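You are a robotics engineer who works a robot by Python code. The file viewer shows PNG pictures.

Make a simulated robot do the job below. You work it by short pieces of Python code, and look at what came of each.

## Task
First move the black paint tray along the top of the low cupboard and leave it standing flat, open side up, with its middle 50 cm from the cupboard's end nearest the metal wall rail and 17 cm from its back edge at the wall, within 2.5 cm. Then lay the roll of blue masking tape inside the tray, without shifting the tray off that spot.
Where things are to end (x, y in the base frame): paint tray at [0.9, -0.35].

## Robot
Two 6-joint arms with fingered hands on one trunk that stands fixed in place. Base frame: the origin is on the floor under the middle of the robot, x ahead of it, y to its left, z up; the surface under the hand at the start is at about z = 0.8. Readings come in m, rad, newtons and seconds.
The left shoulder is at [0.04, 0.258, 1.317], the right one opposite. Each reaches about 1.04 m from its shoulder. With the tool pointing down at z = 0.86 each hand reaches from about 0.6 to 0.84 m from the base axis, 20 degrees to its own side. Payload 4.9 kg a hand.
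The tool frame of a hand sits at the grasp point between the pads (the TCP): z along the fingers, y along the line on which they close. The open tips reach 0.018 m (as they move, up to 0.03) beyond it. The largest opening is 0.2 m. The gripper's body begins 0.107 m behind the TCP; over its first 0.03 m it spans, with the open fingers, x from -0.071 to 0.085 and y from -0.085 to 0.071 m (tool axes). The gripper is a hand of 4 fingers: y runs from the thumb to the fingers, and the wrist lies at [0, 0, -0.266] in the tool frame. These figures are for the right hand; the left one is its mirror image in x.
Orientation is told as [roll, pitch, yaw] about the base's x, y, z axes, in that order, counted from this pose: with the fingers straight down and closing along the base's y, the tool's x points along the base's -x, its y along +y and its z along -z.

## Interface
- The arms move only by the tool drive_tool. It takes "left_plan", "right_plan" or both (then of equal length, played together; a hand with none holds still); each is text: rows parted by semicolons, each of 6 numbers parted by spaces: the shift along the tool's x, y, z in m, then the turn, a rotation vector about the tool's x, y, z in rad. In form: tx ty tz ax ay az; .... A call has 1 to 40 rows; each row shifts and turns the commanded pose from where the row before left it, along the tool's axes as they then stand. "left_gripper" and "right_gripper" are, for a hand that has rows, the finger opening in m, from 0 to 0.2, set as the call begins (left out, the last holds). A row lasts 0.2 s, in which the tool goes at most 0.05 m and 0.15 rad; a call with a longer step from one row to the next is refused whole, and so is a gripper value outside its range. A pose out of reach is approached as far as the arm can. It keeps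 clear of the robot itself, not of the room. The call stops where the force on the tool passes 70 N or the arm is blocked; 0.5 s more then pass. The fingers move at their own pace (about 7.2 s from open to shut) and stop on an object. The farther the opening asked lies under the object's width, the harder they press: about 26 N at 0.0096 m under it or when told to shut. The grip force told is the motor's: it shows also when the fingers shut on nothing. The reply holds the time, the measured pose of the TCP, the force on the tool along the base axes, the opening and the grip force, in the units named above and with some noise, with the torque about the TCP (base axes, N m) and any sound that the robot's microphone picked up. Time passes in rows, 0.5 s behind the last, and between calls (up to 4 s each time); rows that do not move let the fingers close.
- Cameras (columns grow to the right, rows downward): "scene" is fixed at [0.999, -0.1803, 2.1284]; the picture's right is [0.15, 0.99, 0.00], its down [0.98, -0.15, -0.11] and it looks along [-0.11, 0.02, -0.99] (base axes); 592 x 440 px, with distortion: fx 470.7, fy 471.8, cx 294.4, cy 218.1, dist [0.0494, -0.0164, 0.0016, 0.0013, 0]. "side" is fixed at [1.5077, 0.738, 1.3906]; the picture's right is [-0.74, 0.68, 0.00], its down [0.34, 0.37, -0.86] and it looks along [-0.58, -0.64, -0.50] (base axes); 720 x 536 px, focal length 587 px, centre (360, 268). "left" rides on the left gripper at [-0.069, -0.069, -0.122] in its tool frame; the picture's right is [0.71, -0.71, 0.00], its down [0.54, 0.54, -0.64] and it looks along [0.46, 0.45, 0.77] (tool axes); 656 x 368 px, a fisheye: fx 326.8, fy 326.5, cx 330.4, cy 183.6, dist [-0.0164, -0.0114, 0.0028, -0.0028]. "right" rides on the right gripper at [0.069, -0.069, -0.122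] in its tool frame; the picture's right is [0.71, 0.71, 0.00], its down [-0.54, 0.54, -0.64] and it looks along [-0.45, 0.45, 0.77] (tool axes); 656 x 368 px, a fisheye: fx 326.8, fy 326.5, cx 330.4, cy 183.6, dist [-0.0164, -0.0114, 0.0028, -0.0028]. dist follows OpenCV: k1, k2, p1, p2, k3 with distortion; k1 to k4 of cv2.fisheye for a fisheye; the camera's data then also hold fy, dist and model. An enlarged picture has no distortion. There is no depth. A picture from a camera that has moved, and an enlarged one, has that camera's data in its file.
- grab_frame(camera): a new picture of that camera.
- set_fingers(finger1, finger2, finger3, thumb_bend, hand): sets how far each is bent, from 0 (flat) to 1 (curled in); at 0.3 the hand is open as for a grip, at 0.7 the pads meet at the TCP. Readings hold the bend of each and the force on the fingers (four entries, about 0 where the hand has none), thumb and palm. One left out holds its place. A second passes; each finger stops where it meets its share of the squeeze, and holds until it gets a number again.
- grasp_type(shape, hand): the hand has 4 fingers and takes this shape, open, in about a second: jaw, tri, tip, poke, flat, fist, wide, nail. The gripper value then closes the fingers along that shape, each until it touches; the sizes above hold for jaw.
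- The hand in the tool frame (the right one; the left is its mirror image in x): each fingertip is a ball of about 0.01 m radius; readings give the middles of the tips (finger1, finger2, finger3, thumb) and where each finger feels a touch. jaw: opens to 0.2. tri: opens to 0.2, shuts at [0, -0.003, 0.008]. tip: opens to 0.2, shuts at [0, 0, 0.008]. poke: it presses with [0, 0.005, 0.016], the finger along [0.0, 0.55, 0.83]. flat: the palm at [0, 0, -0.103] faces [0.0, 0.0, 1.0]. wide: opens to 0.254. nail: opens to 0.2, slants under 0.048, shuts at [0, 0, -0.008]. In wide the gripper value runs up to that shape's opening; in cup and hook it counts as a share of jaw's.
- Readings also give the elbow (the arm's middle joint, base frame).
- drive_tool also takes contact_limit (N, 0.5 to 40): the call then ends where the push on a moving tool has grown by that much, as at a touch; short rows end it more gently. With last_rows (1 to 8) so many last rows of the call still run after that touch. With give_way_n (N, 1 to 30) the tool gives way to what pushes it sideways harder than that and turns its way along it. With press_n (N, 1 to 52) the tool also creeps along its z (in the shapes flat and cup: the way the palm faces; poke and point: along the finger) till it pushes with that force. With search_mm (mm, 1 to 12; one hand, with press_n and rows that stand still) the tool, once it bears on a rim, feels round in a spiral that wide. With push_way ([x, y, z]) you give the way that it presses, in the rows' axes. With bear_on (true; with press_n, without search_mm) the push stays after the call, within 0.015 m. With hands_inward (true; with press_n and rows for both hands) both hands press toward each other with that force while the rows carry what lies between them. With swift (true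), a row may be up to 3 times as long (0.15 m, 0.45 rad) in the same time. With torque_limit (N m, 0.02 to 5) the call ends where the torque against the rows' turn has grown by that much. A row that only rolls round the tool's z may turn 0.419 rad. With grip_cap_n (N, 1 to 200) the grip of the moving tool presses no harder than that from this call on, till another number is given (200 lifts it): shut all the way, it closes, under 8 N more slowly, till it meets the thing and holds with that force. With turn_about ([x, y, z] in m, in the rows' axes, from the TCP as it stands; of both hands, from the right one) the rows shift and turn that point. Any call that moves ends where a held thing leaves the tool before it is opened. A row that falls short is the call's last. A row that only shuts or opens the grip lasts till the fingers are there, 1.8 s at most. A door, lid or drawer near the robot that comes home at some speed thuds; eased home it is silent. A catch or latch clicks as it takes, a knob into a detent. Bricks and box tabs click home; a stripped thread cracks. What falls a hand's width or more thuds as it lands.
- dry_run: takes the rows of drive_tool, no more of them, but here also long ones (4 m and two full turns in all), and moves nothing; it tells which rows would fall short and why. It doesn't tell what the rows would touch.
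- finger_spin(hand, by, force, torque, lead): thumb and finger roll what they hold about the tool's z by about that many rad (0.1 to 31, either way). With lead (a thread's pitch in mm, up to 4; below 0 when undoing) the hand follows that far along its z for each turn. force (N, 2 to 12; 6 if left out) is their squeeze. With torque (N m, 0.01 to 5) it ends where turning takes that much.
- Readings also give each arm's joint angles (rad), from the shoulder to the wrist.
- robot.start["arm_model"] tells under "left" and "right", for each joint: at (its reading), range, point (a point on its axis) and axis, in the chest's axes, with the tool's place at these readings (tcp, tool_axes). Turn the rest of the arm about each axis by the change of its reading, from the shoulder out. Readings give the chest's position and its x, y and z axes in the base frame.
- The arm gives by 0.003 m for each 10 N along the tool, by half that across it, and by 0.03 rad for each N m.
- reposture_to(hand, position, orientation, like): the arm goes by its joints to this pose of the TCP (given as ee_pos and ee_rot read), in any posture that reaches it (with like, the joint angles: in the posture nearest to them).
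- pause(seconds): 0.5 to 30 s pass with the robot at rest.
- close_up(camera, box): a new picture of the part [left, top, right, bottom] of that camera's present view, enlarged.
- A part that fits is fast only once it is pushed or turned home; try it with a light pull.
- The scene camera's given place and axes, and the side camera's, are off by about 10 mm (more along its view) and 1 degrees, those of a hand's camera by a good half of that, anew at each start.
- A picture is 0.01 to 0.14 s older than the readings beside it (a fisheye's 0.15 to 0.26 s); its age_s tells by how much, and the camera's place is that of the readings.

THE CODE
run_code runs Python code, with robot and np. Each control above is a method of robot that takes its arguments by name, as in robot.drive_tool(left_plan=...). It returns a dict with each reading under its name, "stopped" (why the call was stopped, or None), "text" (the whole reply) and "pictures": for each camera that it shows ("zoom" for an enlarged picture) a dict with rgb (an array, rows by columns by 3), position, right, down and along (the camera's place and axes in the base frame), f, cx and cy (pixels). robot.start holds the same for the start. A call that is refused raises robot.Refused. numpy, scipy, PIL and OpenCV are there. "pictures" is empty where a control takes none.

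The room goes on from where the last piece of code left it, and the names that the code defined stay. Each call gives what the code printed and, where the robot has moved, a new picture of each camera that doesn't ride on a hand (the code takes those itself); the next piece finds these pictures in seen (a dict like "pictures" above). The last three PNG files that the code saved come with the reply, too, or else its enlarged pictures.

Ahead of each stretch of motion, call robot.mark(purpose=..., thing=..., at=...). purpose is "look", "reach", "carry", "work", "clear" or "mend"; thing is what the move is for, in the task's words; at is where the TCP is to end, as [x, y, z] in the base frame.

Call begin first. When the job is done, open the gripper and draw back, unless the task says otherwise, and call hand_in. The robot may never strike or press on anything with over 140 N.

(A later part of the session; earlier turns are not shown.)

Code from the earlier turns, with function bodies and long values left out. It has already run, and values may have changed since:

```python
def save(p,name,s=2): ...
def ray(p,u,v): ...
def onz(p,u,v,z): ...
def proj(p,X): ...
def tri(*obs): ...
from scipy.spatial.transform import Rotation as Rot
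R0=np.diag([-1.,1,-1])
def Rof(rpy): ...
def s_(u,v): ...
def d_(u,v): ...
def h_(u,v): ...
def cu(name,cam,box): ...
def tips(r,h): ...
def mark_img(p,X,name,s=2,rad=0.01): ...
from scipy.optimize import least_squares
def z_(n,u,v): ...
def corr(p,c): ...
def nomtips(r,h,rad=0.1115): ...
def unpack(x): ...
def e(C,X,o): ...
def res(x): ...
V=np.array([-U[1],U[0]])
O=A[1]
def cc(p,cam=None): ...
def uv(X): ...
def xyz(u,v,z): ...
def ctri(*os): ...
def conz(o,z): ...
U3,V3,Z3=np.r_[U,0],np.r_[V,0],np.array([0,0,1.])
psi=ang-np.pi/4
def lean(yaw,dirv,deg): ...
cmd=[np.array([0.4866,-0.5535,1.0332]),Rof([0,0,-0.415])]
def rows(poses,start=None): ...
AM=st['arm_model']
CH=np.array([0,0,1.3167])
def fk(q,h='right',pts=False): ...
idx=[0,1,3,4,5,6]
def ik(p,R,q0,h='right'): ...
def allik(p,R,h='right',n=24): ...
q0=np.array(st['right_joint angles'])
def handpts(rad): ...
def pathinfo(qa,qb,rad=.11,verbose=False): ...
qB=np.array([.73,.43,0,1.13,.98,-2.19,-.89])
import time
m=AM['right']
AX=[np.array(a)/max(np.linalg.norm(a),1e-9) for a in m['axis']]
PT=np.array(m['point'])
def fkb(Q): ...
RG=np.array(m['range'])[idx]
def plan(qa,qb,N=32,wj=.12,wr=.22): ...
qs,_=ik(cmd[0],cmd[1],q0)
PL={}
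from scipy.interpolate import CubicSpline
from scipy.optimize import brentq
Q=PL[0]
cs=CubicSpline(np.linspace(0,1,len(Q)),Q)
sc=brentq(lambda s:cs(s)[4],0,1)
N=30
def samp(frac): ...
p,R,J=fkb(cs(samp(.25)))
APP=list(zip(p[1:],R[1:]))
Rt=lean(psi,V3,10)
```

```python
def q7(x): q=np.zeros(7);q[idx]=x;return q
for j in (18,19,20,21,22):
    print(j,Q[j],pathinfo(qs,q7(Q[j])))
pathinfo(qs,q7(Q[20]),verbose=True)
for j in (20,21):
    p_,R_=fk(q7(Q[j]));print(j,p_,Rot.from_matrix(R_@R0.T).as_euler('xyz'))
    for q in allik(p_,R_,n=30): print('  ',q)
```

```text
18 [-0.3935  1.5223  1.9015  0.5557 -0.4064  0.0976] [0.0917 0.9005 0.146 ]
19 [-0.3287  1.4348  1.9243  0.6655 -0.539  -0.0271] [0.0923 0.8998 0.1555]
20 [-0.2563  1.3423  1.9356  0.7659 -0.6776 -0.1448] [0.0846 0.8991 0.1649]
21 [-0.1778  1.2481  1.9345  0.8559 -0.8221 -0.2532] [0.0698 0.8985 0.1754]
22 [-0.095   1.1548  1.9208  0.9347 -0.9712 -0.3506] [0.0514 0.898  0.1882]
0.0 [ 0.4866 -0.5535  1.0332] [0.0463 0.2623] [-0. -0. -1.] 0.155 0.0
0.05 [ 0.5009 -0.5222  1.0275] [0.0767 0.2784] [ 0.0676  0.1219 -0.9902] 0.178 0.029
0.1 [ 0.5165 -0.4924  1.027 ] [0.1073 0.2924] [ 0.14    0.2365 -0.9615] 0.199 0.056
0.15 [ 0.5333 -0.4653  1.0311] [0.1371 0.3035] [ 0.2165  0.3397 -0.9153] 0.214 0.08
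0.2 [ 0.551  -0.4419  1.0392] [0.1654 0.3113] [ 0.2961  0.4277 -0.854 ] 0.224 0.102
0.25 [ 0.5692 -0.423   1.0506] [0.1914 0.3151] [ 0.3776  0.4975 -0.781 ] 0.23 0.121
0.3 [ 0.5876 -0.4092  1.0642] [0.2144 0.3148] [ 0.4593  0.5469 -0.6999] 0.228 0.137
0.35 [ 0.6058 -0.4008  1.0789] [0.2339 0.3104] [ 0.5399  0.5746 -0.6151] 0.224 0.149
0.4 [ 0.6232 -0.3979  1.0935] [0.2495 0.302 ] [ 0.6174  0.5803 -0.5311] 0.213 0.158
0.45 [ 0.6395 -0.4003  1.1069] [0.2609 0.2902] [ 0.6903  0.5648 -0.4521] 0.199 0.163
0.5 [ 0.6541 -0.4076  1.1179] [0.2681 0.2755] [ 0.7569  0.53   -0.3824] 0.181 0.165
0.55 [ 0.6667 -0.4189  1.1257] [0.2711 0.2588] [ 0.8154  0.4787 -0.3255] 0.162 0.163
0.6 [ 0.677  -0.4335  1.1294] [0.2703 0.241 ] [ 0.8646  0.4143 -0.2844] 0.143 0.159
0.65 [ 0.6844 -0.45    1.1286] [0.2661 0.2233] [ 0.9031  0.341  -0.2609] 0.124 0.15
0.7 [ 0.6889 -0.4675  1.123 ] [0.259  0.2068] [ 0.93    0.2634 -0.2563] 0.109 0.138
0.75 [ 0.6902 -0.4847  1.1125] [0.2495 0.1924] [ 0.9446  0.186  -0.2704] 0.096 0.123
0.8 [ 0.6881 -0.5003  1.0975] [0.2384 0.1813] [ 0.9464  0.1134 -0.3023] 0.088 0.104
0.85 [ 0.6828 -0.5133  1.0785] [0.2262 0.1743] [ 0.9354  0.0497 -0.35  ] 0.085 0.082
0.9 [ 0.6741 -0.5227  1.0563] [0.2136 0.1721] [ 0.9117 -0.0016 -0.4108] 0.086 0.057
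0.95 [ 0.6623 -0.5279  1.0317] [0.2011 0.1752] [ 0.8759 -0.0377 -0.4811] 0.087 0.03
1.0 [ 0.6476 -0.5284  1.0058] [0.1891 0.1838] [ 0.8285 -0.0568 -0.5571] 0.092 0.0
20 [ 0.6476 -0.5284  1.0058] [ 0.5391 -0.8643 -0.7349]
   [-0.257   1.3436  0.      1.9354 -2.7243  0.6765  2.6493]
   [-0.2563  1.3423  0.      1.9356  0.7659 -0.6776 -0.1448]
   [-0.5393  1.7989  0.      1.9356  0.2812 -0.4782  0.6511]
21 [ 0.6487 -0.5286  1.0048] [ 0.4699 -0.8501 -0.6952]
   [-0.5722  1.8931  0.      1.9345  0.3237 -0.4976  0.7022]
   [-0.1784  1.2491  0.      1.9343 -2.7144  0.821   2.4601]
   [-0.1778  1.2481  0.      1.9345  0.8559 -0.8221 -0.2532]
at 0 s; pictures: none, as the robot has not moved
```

```python
def show(r):
    print(r['stopped'],'t',r['clock'],'pos',r['right_ee_pos'],'uv',uv(np.array(r['right_ee_pos'])),'err',np.array(r['right_ee_pos'])-cmd[0],Rot.from_matrix(Rof(r['right_ee_rot'])@cmd[1].T).as_rotvec())
    print('\n'.join(l for l in r['text'].split('\n') if not l.startswith(('left_','chest','clock','right_ee'))))
def go(poses,**kw):
    global last
    last=robot.drive_tool(right_plan=rows(poses),**kw)
    if last['stopped']: cmd[:]=[np.array(last['right_ee_pos']),Rof(last['right_ee_rot'])]
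    else: cmd[:]=poses[-1]
    show(last);return last
print(pathinfo(q7(Q[10]),q7(Q[21])))
p,R,J=fkb(cs(np.linspace(0,10/32,9)));seg1=list(zip(p[1:],R[1:]))
p,R,J=fkb(cs(np.linspace(21/32,1,11)));mid=(p[0],R[0]);seg3=list(zip(p[1:],R[1:]));seg3[-1]=(xyz(.227,.15,.92),Rt)
t=robot.dry_run(right_plan=rows(seg1))['text'];print(t);assert t.startswith('every')
robot.mark(purpose='reach',thing='black paint tray',at=xyz(.227,.15,.848).tolist())
go(seg1,right_gripper=0.06);assert not last['stopped']
assert np.abs(np.array(last['right_joint angles'])-q7(Q[10])).max()<.15
last=robot.reposture_to(hand='right',position=mid[0].tolist(),orientation=Rot.from_matrix(mid[1]@R0.T).as_euler('xyz').tolist(),like=q7(Q[21]).tolist())
cmd[:]=mid;show(last);assert not last['stopped']
t=robot.dry_run(right_plan=rows(seg3))['text'];print(t);assert t.startswith('every')
go(seg3)
hp=robot.grab_frame(camera='right')['pictures']['right'];save(hp,'a.png')
save(cu('d1','side',[150,40,390,220]),'b.png')
```

```text
[0.0404 0.8985 0.0774]
every row is in reach
right fingertips at the last pose, as now bent (base frame): [[0.549, -0.492, 0.941], [0.647, -0.438, 1.047], [0.723, -0.572, 1.045], [0.625, -0.627, 0.939]]
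None t 2.1 pos [0.6315, -0.5341, 1.0002] uv [0.1729 0.1891] err [0.0007 0.0006 0.002 ] [-0.0002  0.0041  0.004 ]
right_wrist_force: [0.3, 0.9, 0.5]
right_wrist_torque: [0.0, 0.01, -0.01]
right_width: 0.0721
right_grasp_force: 2.6
right_shape: jaw
right_bend: [0.57, 0.57, 0.57, 0.54]
right_finger forces: [0.1, 0.1, 0.0, 0.0, 0.0, 0.0]
right_fingertips: [[0.0429, 0.0007, 0.0087], [0.0001, 0.0428, 0.0088], [-0.043, 0.0004, 0.0081], [0.0005, -0.0482, 0.0083]]
right_joint angles: [-0.579, 1.922, 0.0, 1.606, -0.497, 0.499, 1.051]
right_elbow: [0.1392, -0.6064, 1.4058]
right joints allow a turn about the tool's z of: [1.92, -4.014]
None t 5.3 pos [0.6483, -0.5292, 1.0045] uv [0.1892 0.1827] err [-0.0004 -0.0006 -0.0003] [ 0.002  -0.0028 -0.001 ]
right_wrist_force: [-1.0, 0.4, -0.2]
right_wrist_torque: [-0.02, 0.01, 0.03]
right_width: 0.0595
right_grasp_force: 0.0
right_shape: jaw
right_bend: [0.58, 0.58, 0.58, 0.58]
right_finger forces: [0.1, 0.0, 0.1, 0.0, 0.1, 0.0]
right_fingertips: [[0.0403, 0.0002, 0.0086], [-0.0004, 0.0394, 0.0076], [-0.0409, -0.0006, 0.0079], [-0.0006, -0.04, 0.0084]]
right_joint angles: [-0.569, 1.885, 0.0, 1.936, 0.321, -0.497, 0.698]
right_elbow: [0.1326, -0.6096, 1.3976]
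right hand would fall short: row 8, 9, 10 (row 8: joint 2 at its end (1 is at the shoulder); short by 0.008 m and 0.052 rad; another posture of the arm reaches the last pose)
right fingertips at the last pose, as now bent (base frame): [[0.66, -0.528, 0.907], [0.705, -0.494, 0.907], [0.739, -0.538, 0.917], [0.694, -0.572, 0.917]]
Traceback (most recent call last):
  File "code14", line 20, in <module>
    t=robot.dry_run(right_plan=rows(seg3))['text'];print(t);assert t.startswith('every')
                                                                   ~~~~~~~~~~~~^^^^^^^^^
AssertionError
at 5 s; pictures: scene, side
```

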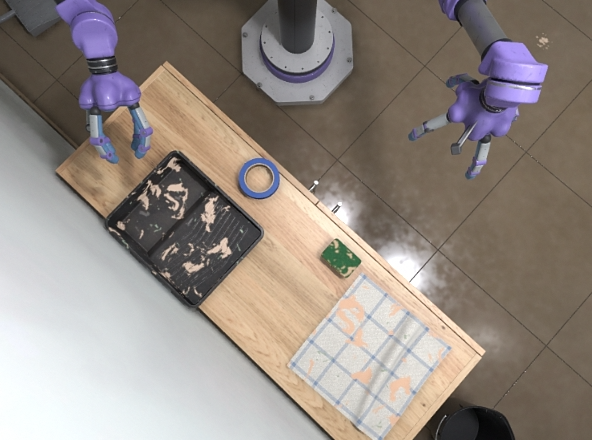

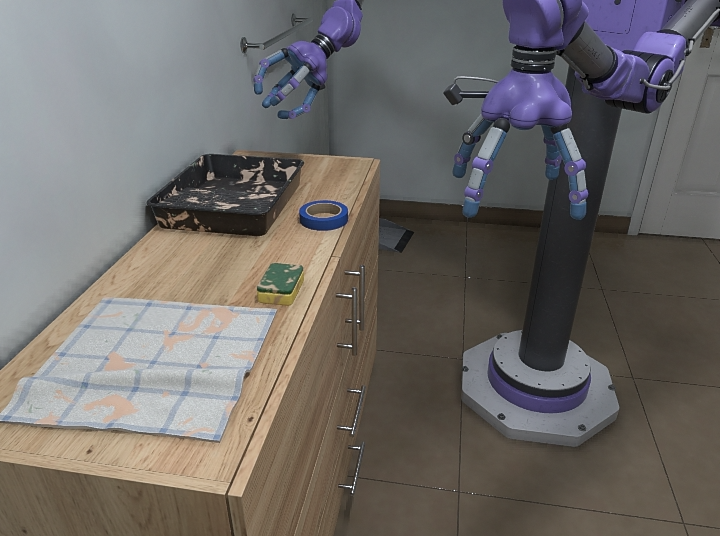

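```python
qc=np.array(last['right_joint angles'])
for j in (26,28,29,30,31,32):
    p_,R_=fk(q7(Q[j]));print(j,pathinfo(qc,q7(Q[j]),.04),[q.round(2) for q in allik(p_,R_,n=16)],ik(p_,R_,qc))
pathinfo(qc,q7(Q[32]),.04,True)
save(cu('d1','side',[220,10,380,130]),'b.png')
```

```text
26 [0.0362 0.9341 0.135 ] [array([-0.74,  2.33,  0.  ,  1.75,  1.11, -0.28,  0.11]), array([ 0.24,  0.81,  0.  ,  1.75,  1.12, -1.57, -0.63])] (array([-0.7391,  2.3293,  0.    ,  1.7496,  1.107 , -0.2849,  0.1142]), np.float64(4.3548440824821607e-13))
28 [-0.0013  0.9133  0.1882] [array([ 0.4 ,  0.66,  0.  ,  1.59,  1.12, -1.82, -0.73]), array([-0.86,  2.48,  0.  ,  1.59,  2.03, -0.28, -0.74]), array([-0.86,  2.48,  0.  ,  1.59, -1.25,  0.28,  2.25])] (array([-0.8596,  2.4815,  0.    ,  1.5872,  2.0344, -0.2841, -0.7437]), np.float64(1.6203605596829778e-12))
29 [-0.0205  0.9025  0.2173] [array([-0.93,  2.55,  0.  ,  1.49, -0.91,  0.37,  1.9 ]), array([ 0.48,  0.59,  0.  ,  1.49,  1.1 , -1.93, -0.78]), array([-0.93,  2.55,  0.  ,  1.49,  2.42, -0.37, -1.06])] (array([-0.9273,  2.5491,  0.    ,  1.4887,  2.4153, -0.3708, -1.0577]), np.float64(3.5543437751310952e-09))
30 [-0.0398  0.8918  0.2479] [array([ 0.57,  0.53,  0.  ,  1.38,  1.07, -2.03, -0.82]), array([0.57, 0.53, 0.  , 1.38, 2.86, 2.03, 0.97])] (array([-0.9708,  2.5656,  0.    ,  1.4141,  2.6282, -0.4669, -1.2469]), np.float64(0.01314860213854378))
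31 [-0.0585  0.8818  0.2797] [array([0.65, 0.48, 0.  , 1.26, 2.72, 2.12, 0.84]), array([ 0.65,  0.48,  0.  ,  1.26,  1.03, -2.12, -0.85])] (array([-1.0017,  2.5656,  0.    ,  1.3573,  2.7547, -0.562 , -1.3642]), np.float64(0.03171736888440582))
32 [-0.0759  0.8727  0.3119] [array([ 0.73,  0.43,  0.  ,  1.13,  0.98, -2.19, -0.89]), array([0.73, 0.43, 0.  , 1.13, 2.58, 2.19, 0.71])] (array([-1.0258,  2.5656,  0.    ,  1.3126,  2.834 , -0.659 , -1.4354]), np.float64(0.05078050059567271))
0.0 [ 0.6484 -0.528   1.005 ] [0.1899 0.1836] [ 0.8064 -0.0788 -0.586 ] 0.136 0.0
0.05 [ 0.6611 -0.5766  1.033 ] [0.1703 0.1373] [ 0.8323 -0.1852 -0.5225] 0.091 0.058
0.1 [ 0.6663 -0.6239  1.0567] [0.1456 0.0967] [ 0.8349 -0.2894 -0.4681] 0.052 0.11
0.15 [ 0.6651 -0.6687  1.0751] [0.1172 0.062 ] [ 0.8172 -0.388  -0.4262] 0.018 0.158
0.2 [ 0.6588 -0.7099  1.0873] [0.0871 0.0333] [ 0.7824 -0.4779 -0.3992] -0.01 0.2
0.25 [ 0.6489 -0.7464  1.093 ] [0.0569 0.0104] [ 0.7346 -0.5563 -0.3884] -0.033 0.235
0.3 [ 0.637  -0.7774  1.0922] [ 0.0286 -0.0068] [ 0.6777 -0.6209 -0.3939] -0.05 0.264
0.35 [ 0.6244 -0.8021  1.0853] [ 0.0035 -0.0187] [ 0.6156 -0.67   -0.4149] -0.063 0.287
0.4 [ 0.6126 -0.82    1.073 ] [-0.0167 -0.0257] [ 0.5518 -0.7024 -0.4496] -0.071 0.302
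0.45 [ 0.6028 -0.8306  1.0563] [-0.031  -0.0281] [ 0.4894 -0.7175 -0.4957] -0.076 0.31
0.5 [ 0.5958 -0.8338  1.0363] [-0.0385 -0.0264] [ 0.4306 -0.7155 -0.5502] -0.076 0.312
0.55 [ 0.5922 -0.8296  1.0143] [-0.0388 -0.0209] [ 0.377 -0.697 -0.61 ] -0.073 0.307
0.6 [ 0.5925 -0.8182  0.9918] [-0.0315 -0.012 ] [ 0.3296 -0.6634 -0.6717] -0.066 0.296
0.65 [ 0.5967 -0.7998  0.97  ] [-0.017 -0.   ] [ 0.2885 -0.6166 -0.7325] -0.055 0.278
0.7 [ 0.6047 -0.7751  0.9502] [0.0044 0.0147] [ 0.2532 -0.5588 -0.7897] -0.042 0.254
0.75 [ 0.6159 -0.7446  0.9335] [0.032 0.032] [ 0.2229 -0.4926 -0.8412] -0.025 0.224
0.8 [ 0.6299 -0.709   0.9207] [0.0648 0.0516] [ 0.1964 -0.421  -0.8856] -0.005 0.188
0.85 [ 0.646  -0.6691  0.9127] [0.1018 0.0734] [ 0.1726 -0.3467 -0.922 ] 0.019 0.146
0.9 [ 0.6632 -0.6258  0.9098] [0.1419 0.0971] [ 0.1501 -0.2729 -0.9503] 0.046 0.101
0.95 [ 0.6809 -0.5798  0.9122] [0.184  0.1227] [ 0.1282 -0.2023 -0.9709] 0.076 0.051
1.0 [ 0.6983 -0.532   0.92  ] [0.227 0.15 ] [ 0.1061 -0.1375 -0.9848] 0.109 0.0
at 5 s; pictures: b.png
```

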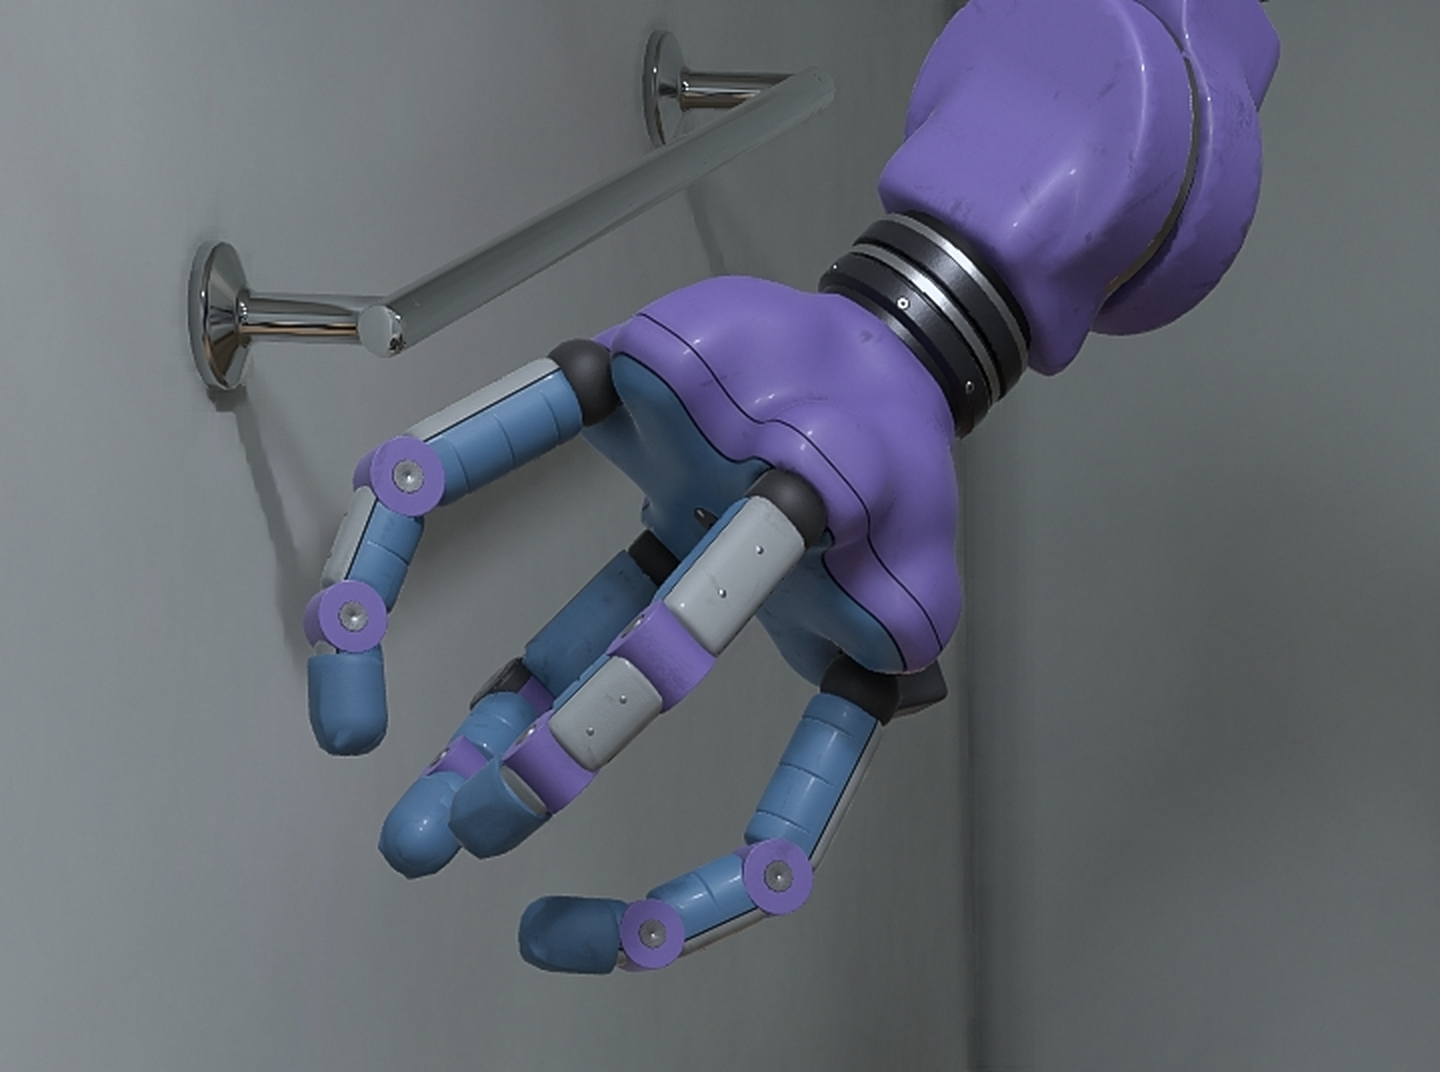

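```python
from scipy.optimize import minimize
pg=xyz(.227,.15,.92);HP=handpts(.045)
def ev(x):
    p,R,J=fkb(np.linspace(qc[idx],x,17));W=p[:,None]+np.einsum('nij,kj->nki',R,HP)
    L=np.linalg.norm(np.diff(p,axis=0),axis=1).sum();L2=np.linalg.norm(pg-p[-1])
    a=Rot.from_matrix(np.einsum('nji,njk->nik',R[:-1],R[1:])).magnitude().sum();a2=Rot.from_matrix(R[-1].T@Rt).magnitude()
    return L,L2,a,a2,((W[:,:,:2]-O)@V).min(),W[:,:,2].min(),p[:,2].min()-min(p[0,2],p[-1,2])
cand={}
for q2 in (1.0,.8,.54):
    def cost(x):
        L,L2,a,a2,v,z,sk=ev(x);return L+L2+.15*(a+a2)+300*(min(0,v-.11)**2+min(0,z-.92)**2+min(0,sk+.03)**2)
    b=[(r[0]+.1,r[1]-.1) for r in RG];b[1]=(0,q2);b[4]=(-2.7,-.5)
    s=minimize(cost,Q[26],bounds=b,method='L-BFGS-B');cand[q2]=s.x
    p_,R_,J=fk(q7(s.x),pts=True);print(q2,s.x,np.array(ev(s.x)),p_,uv(p_),R_[:,2],'elbow',J[3],'wrist',J[5],[q.round(2) for q in allik(p_,R_,n=16)])
pathinfo(qc,q7(cand[.54]),.045,True)
```

```text
1.0 [-0.1979  1.      1.9438  0.426  -0.7767 -0.2148] [0.0814 0.0756 0.1955 1.0582 0.1169 0.9192 0.    ] [ 0.6535 -0.518   0.9792] [0.2001 0.1885] [ 0.8804 -0.1582 -0.4471] elbow [ 0.0325 -0.5721  1.1126] wrist [ 0.4196 -0.4758  1.098 ] [array([-0.2 ,  1.  ,  0.  ,  1.94,  0.43, -0.78, -0.21])]
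0.8 [-0.137   0.8     1.9608  0.2721 -0.8965 -0.2547] [0.103  0.0762 0.2786 1.1073 0.1149 0.9191 0.    ] [ 0.6597 -0.505   0.9799] [0.2129 0.1949] [ 0.8823 -0.2479 -0.4001] elbow [ 0.0369 -0.5258  1.0547] wrist [ 0.4253 -0.439   1.0862] [array([-0.14,  0.8 ,  0.  ,  1.96,  0.27, -0.9 , -0.25]), array([-0.94,  2.34,  0.  ,  1.96,  0.09, -1.11,  1.66])]
0.54 [-0.0927  0.54    1.9884  0.0134 -1.037  -0.3438] [ 0.1244  0.0872  0.467   1.1509  0.1137  0.9193 -0.0001] [ 0.6552 -0.4871  0.9811] [0.2203 0.2118] [ 0.8528 -0.3938 -0.3431] elbow [ 0.043 -0.45   0.995] wrist [ 0.4287 -0.3824  1.0723] [array([-0.09,  0.54,  0.  ,  1.99,  0.01, -1.04, -0.34]), array([-0.09,  0.54,  0.  ,  1.99,  2.6 ,  1.04,  2.24])]
0.0 [ 0.6484 -0.528   1.005 ] [0.1899 0.1836] [ 0.8064 -0.0788 -0.586 ] 0.133 0.0
0.05 [ 0.647  -0.5361  1.0065] [0.1839 0.1781] [ 0.8222 -0.0944 -0.5613] 0.128 0.008
0.1 [ 0.6455 -0.5431  1.0073] [0.1785 0.1734] [ 0.8361 -0.1108 -0.5373] 0.124 0.016
0.15 [ 0.6441 -0.5492  1.0075] [0.1736 0.1695] [ 0.8483 -0.1278 -0.5139] 0.121 0.022
0.2 [ 0.6426 -0.5542  1.0072] [0.1694 0.1664] [ 0.8587 -0.1453 -0.4915] 0.119 0.027
0.25 [ 0.6413 -0.5582  1.0064] [0.1659 0.1641] [ 0.8673 -0.1632 -0.4702] 0.117 0.031
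0.3 [ 0.6401 -0.5611  1.0052] [0.1632 0.1625] [ 0.8744 -0.1815 -0.45  ] 0.115 0.034
0.35 [ 0.6391 -0.5629  1.0035] [0.1613 0.1617] [ 0.8798 -0.1999 -0.4312] 0.114 0.036
0.4 [ 0.6383 -0.5636  1.0016] [0.1603 0.1616] [ 0.8838 -0.2184 -0.4138] 0.114 0.037
0.45 [ 0.6379 -0.5632  0.9994] [0.1601 0.1622] [ 0.8863 -0.2368 -0.398 ] 0.114 0.037
0.5 [ 0.6377 -0.5617  0.9971] [0.1609 0.1635] [ 0.8875 -0.255  -0.3838] 0.116 0.036
0.55 [ 0.6379 -0.559   0.9947] [0.1627 0.1655] [ 0.8875 -0.2729 -0.3714] 0.118 0.034
0.6 [ 0.6384 -0.5553  0.9922] [0.1654 0.1681] [ 0.8864 -0.2902 -0.3607] 0.12 0.032
0.65 [ 0.6393 -0.5505  0.9898] [0.169  0.1714] [ 0.8843 -0.3069 -0.3519] 0.124 0.029
0.7 [ 0.6405 -0.5445  0.9876] [0.1736 0.1753] [ 0.8813 -0.3228 -0.345 ] 0.128 0.025
0.75 [ 0.6421 -0.5375  0.9855] [0.1792 0.1799] [ 0.8777 -0.3378 -0.34  ] 0.133 0.023
0.8 [ 0.6441 -0.5295  0.9838] [0.1857 0.1851] [ 0.8734 -0.3517 -0.3369] 0.138 0.02
0.85 [ 0.6464 -0.5204  0.9824] [0.1931 0.1909] [ 0.8686 -0.3644 -0.3357] 0.145 0.016
0.9 [ 0.6491 -0.5103  0.9814] [0.2013 0.1972] [ 0.8635 -0.3757 -0.3364] 0.151 0.012
0.95 [ 0.652  -0.4992  0.981 ] [0.2104 0.2042] [ 0.8582 -0.3856 -0.3389] 0.159 0.006
1.0 [ 0.6552 -0.4871  0.9811] [0.2203 0.2118] [ 0.8528 -0.3938 -0.3431] 0.166 0.0
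at 5 s; pictures: none, as the robot has not moved
```

```python
def ease(t): return t-.6*np.sin(2*np.pi*t)/(2*np.pi)
def line(p1,R1,n,start=None,e=ease):
    p0,R0_=start or cmd;rv=Rot.from_matrix(R0_.T@R1).as_rotvec()
    return [(p0+(p1-p0)*e(i/n),R0_@Rot.from_rotvec(rv*e(i/n)).as_matrix()) for i in range(1,n+1)]
p_,R_,_=fkb(cand[.54][None]);mid=(p_[0],R_[0])
seg3=line(pg,Rt,13,start=mid)
print([round(float((a+HP@b.T)[:,2].min()),3) for a,b in seg3])
assert min((a+HP@b.T)[:,2].min() for a,b in seg3)>.875
last=robot.reposture_to(hand='right',position=mid[0].tolist(),orientation=Rot.from_matrix(mid[1]@R0.T).as_euler('xyz').tolist(),like=q7(cand[.54]).tolist())
cmd[:]=mid;show(last);assert not last['stopped']
t=robot.dry_run(right_plan=rows(seg3+[(xyz(.227,.15,.848),Rt),(xyz(.338,.186,.848),Rt)]))['text'];print(t);assert t.startswith('every')
go(seg3)
hp=robot.grab_frame(camera='right')['pictures']['right'];save(hp,'a.png')
mark_img(cc(cu('d1','side',[170,60,370,210])),tips(last,'right'),'b.png')
mark_img(cc(cu('s1','scene',[70,120,230,260])),tips(last,'right'),'c.png')
```

```text
[0.917, 0.914, 0.911, 0.906, 0.902, 0.897, 0.894, 0.891, 0.89, 0.889, 0.889, 0.888, 0.888]
None t 10.1 pos [0.655, -0.4866, 0.9822] uv [0.2205 0.2124] err [-0.0002  0.0005  0.0011] [-0.003   0.0005 -0.0031]
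right_wrist_force: [0.0, 0.4, 0.0]
right_wrist_torque: [0.0, -0.02, -0.04]
right_width: 0.0595
right_grasp_force: 0.2
right_shape: jaw
right_bend: [0.58, 0.58, 0.58, 0.58]
right_finger forces: [0.0, 0.0, 0.1, 0.0, 0.0, 0.0]
right_fingertips: [[0.0403, 0.0002, 0.0086], [-0.0004, 0.0394, 0.0076], [-0.0409, -0.0006, 0.0079], [-0.0006, -0.04, 0.0084]]
right_joint angles: [-0.091, 0.536, 0.0, 1.988, 0.01, -1.04, -0.346]
right_elbow: [0.0441, -0.4489, 0.995]
every row is in reach
right fingertips at the last pose, as now bent (base frame): [[0.726, -0.432, 0.835], [0.771, -0.397, 0.835], [0.805, -0.442, 0.845], [0.76, -0.476, 0.845]]
None t 13.1 pos [0.699, -0.5321, 0.9195] uv [0.2275 0.1495] err [ 0.0007 -0.0001 -0.0005] [ 0.0009 -0.001   0.0027]
right_wrist_force: [-0.5, -0.5, 0.2]
right_wrist_torque: [0.02, 0.01, 0.02]
right_width: 0.0595
right_grasp_force: 0.0
right_shape: jaw
right_bend: [0.58, 0.58, 0.58, 0.58]
right_finger forces: [0.1, 0.0, 0.1, 0.0, 0.1, 0.0]
right_fingertips: [[0.0403, 0.0002, 0.0086], [-0.0004, 0.0394, 0.0076], [-0.0409, -0.0006, 0.0079], [-0.0006, -0.04, 0.0084]]
right_joint angles: [0.73, 0.428, 0.0, 1.131, 0.984, -2.189, -0.89]
right_elbow: [0.2909, -0.4103, 1.0829]
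right joints allow a turn about the tool's z of: [3.84, -2.094]
b.png [727.2891 562.8675] 27.3
b.png [677.6993 608.0613] 28.2
b.png [523.2511 573.0234] 28.1
b.png [576.5082 527.5724] 27.3
c.png [517.1396 279.3542] 24.6
c.png [613.8932 372.7394] 24.7
c.png [509.1443 470.2171] 25.0
c.png [410.8862 375.8292] 24.9
at 13 s; pictures: scene, side, a.png, b.png, c.png
```

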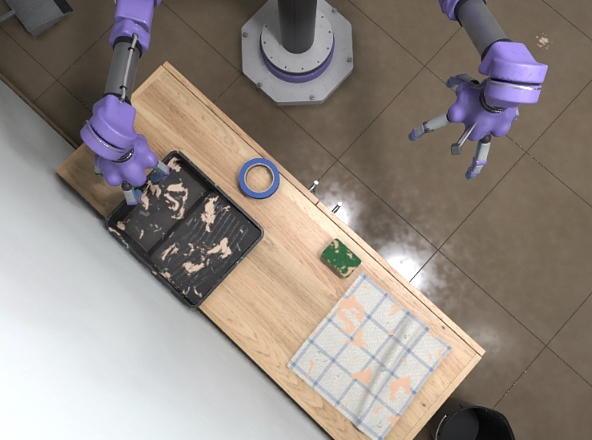

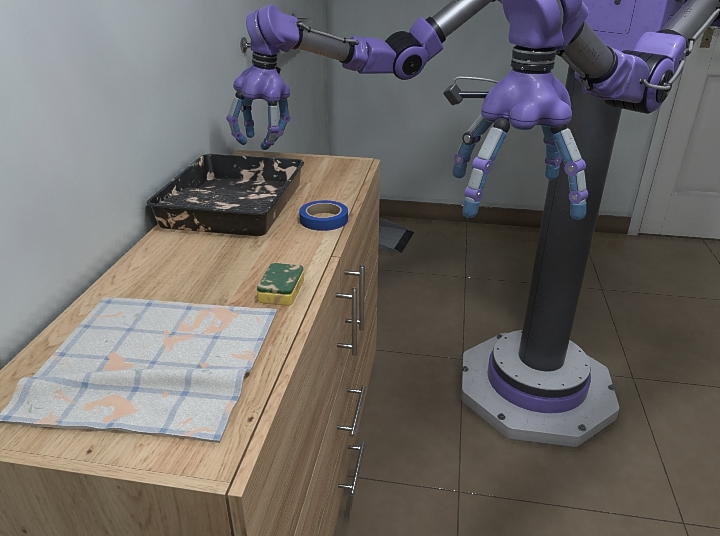

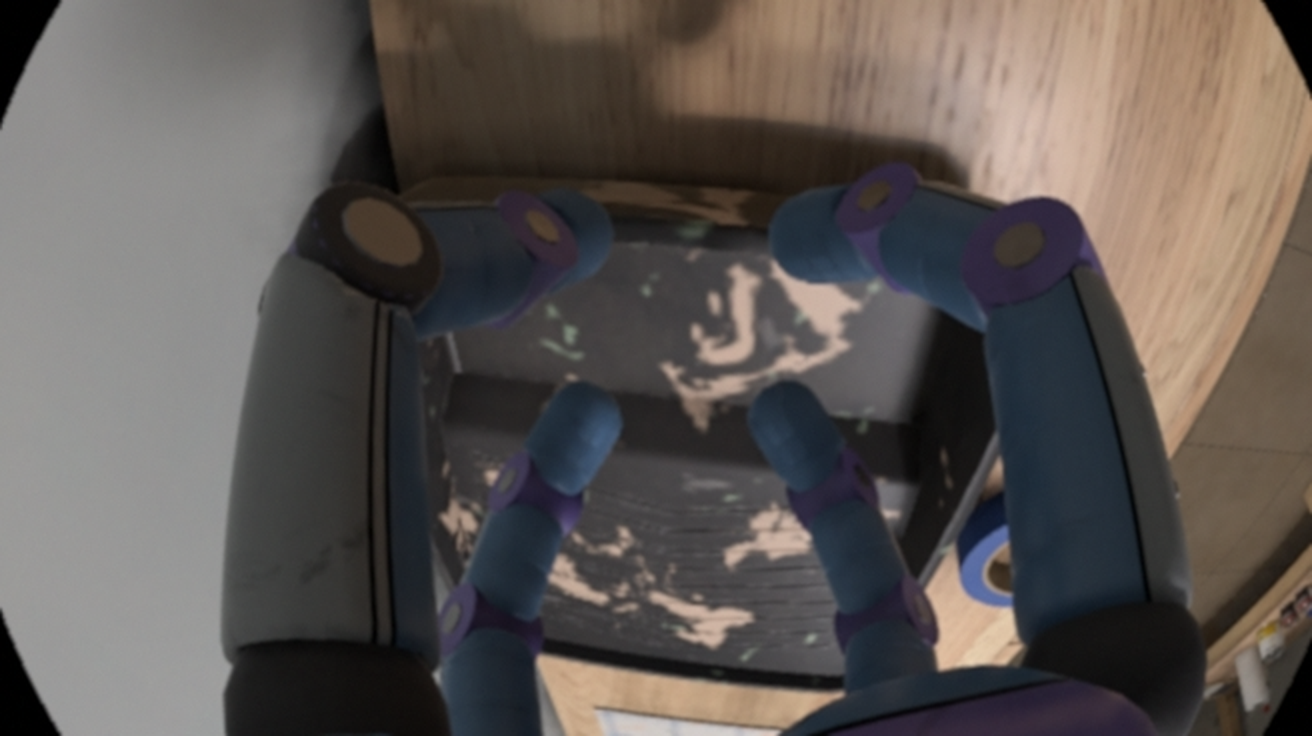

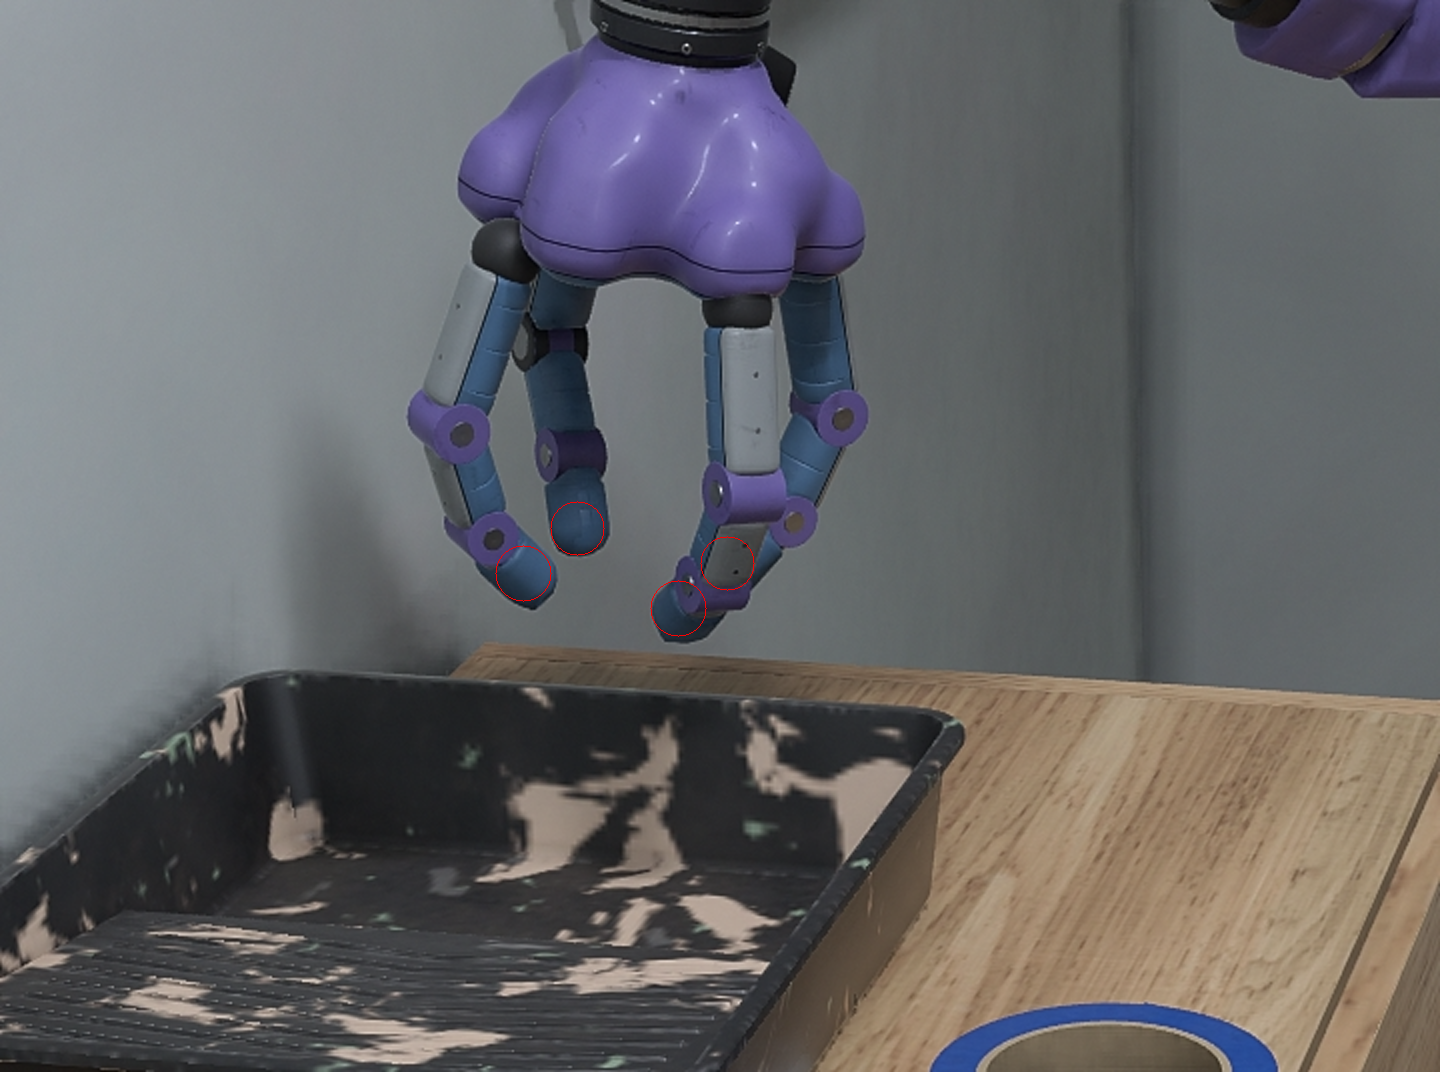

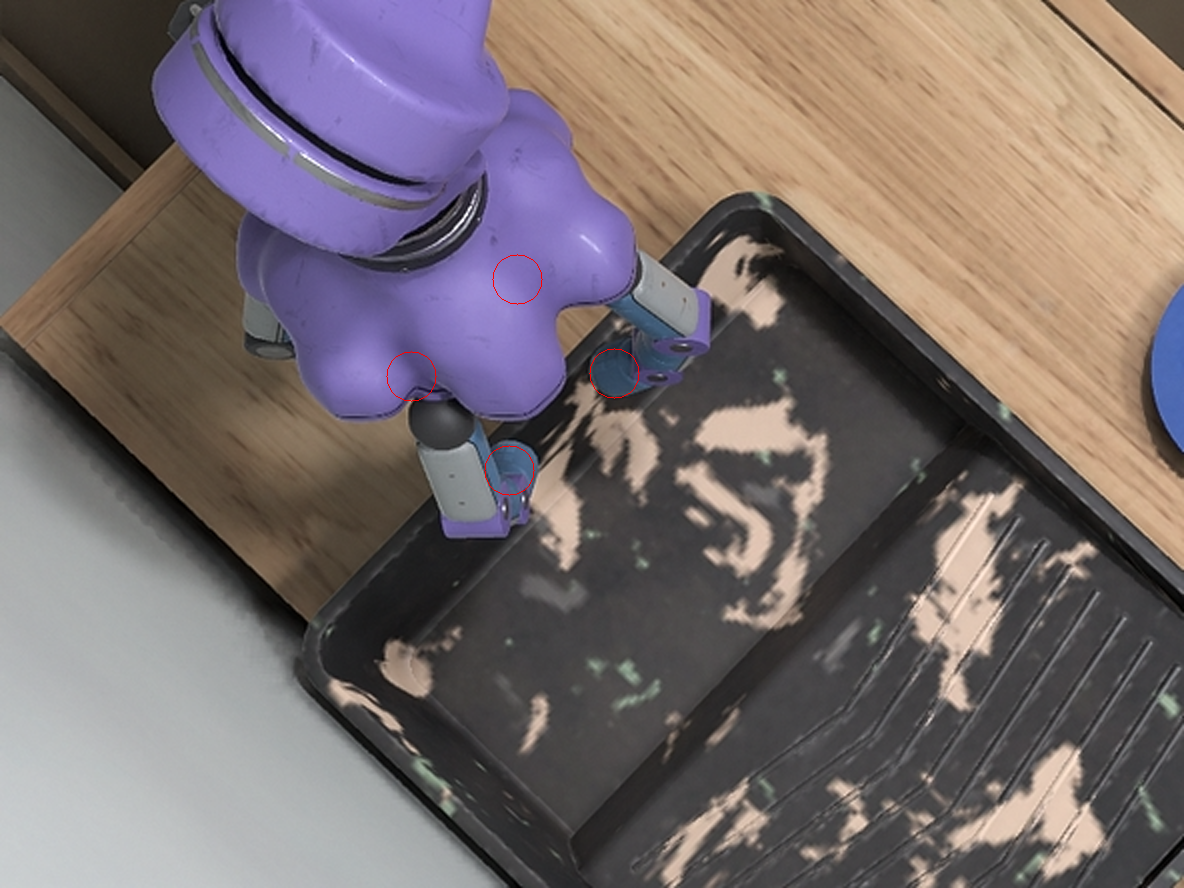

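```python
print('rim by hand cam',uv(onz(hp,(695+.5)/2-.5,(224+.5)/2-.5,.862)),uv(onz(hp,(695+.5)/2-.5,(247+.5)/2-.5,.862)))
robot.mark(purpose='reach',thing='black paint tray',at=xyz(.229,.15,.850).tolist())
go(line(xyz(.229,.15,.850),Rt,6));assert not last['stopped']
go([tuple(cmd)]*3,right_gripper=0.0,grip_cap_n=18)
hp=robot.grab_frame(camera='right')['pictures']['right'];save(hp,'a.png')
mark_img(cc(cu('d1','side',[135,80,365,250])),tips(last,'right'),'b.png')
save(cu('s1','scene',[95,140,295,315]),'c.png')
```

```text
rim by hand cam [0.2223 0.1513] [0.2304 0.1516]
None t 14.8 pos [0.6999, -0.5316, 0.8511] uv [0.2285 0.1493] err [ 0.0001 -0.0008  0.0011] [ 0.0009 -0.001  -0.0023]
right_wrist_force: [0.0, 0.5, 0.6]
right_wrist_torque: [-0.03, -0.03, 0.03]
right_width: 0.0595
right_grasp_force: 0.0
right_shape: jaw
right_bend: [0.58, 0.58, 0.58, 0.58]
right_finger forces: [0.0, 0.0, 0.0, 0.0, 0.0, 0.0]
right_fingertips: [[0.0403, 0.0002, 0.0086], [-0.0004, 0.0394, 0.0076], [-0.0409, -0.0006, 0.0079], [-0.0006, -0.04, 0.0084]]
right_joint angles: [0.693, 0.4, 0.0, 1.021, 0.843, -1.969, -1.018]
right_elbow: [0.2843, -0.4038, 1.0736]
right joints allow a turn about the tool's z of: [4.014, -1.92]
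None t 17.7 pos [0.7001, -0.5318, 0.8507] uv [0.2286 0.149 ] err [ 0.0003 -0.001   0.0007] [ 0.0035 -0.0044  0.0011]
right_wrist_force: [0.0, -0.2, 0.3]
right_mean force: [0.15, 0.03, -0.01]
right_wrist_torque: [0.12, -0.11, -0.01]
right_width: 0.01
right_grasp_force: 17.7
right_shape: jaw
right_bend: [0.71, 0.7, 0.7, 0.68]
right_finger forces: [24.0, 14.4, 14.3, 0.0, 0.0, 0.0]
right_fingertips: [[0.0077, -0.0011, 0.0074], [-0.0017, 0.0136, 0.0059], [-0.0121, 0.0029, 0.0051], [-0.0003, -0.0107, 0.0075]]
right_touch: [[0.0047, -0.0001, 0.0075], [0.0019, 0.0088, 0.0071], [-0.0083, -0.001, 0.0077], -]
right_joint angles: [0.691, 0.401, 0.0, 1.023, 0.846, -1.965, -1.019]
right_elbow: [0.2841, -0.4015, 1.0728]
right joints allow a turn about the tool's z of: [4.014, -1.92]
b.png [791.5312 531.8016] 23.7
b.png [787.8009 544.2821] 23.9
b.png [753.8547 534.188 ] 23.9
b.png [764.0552 524.4011] 23.7
at 18 s; pictures: scene, side, a.png, b.png, c.png
```

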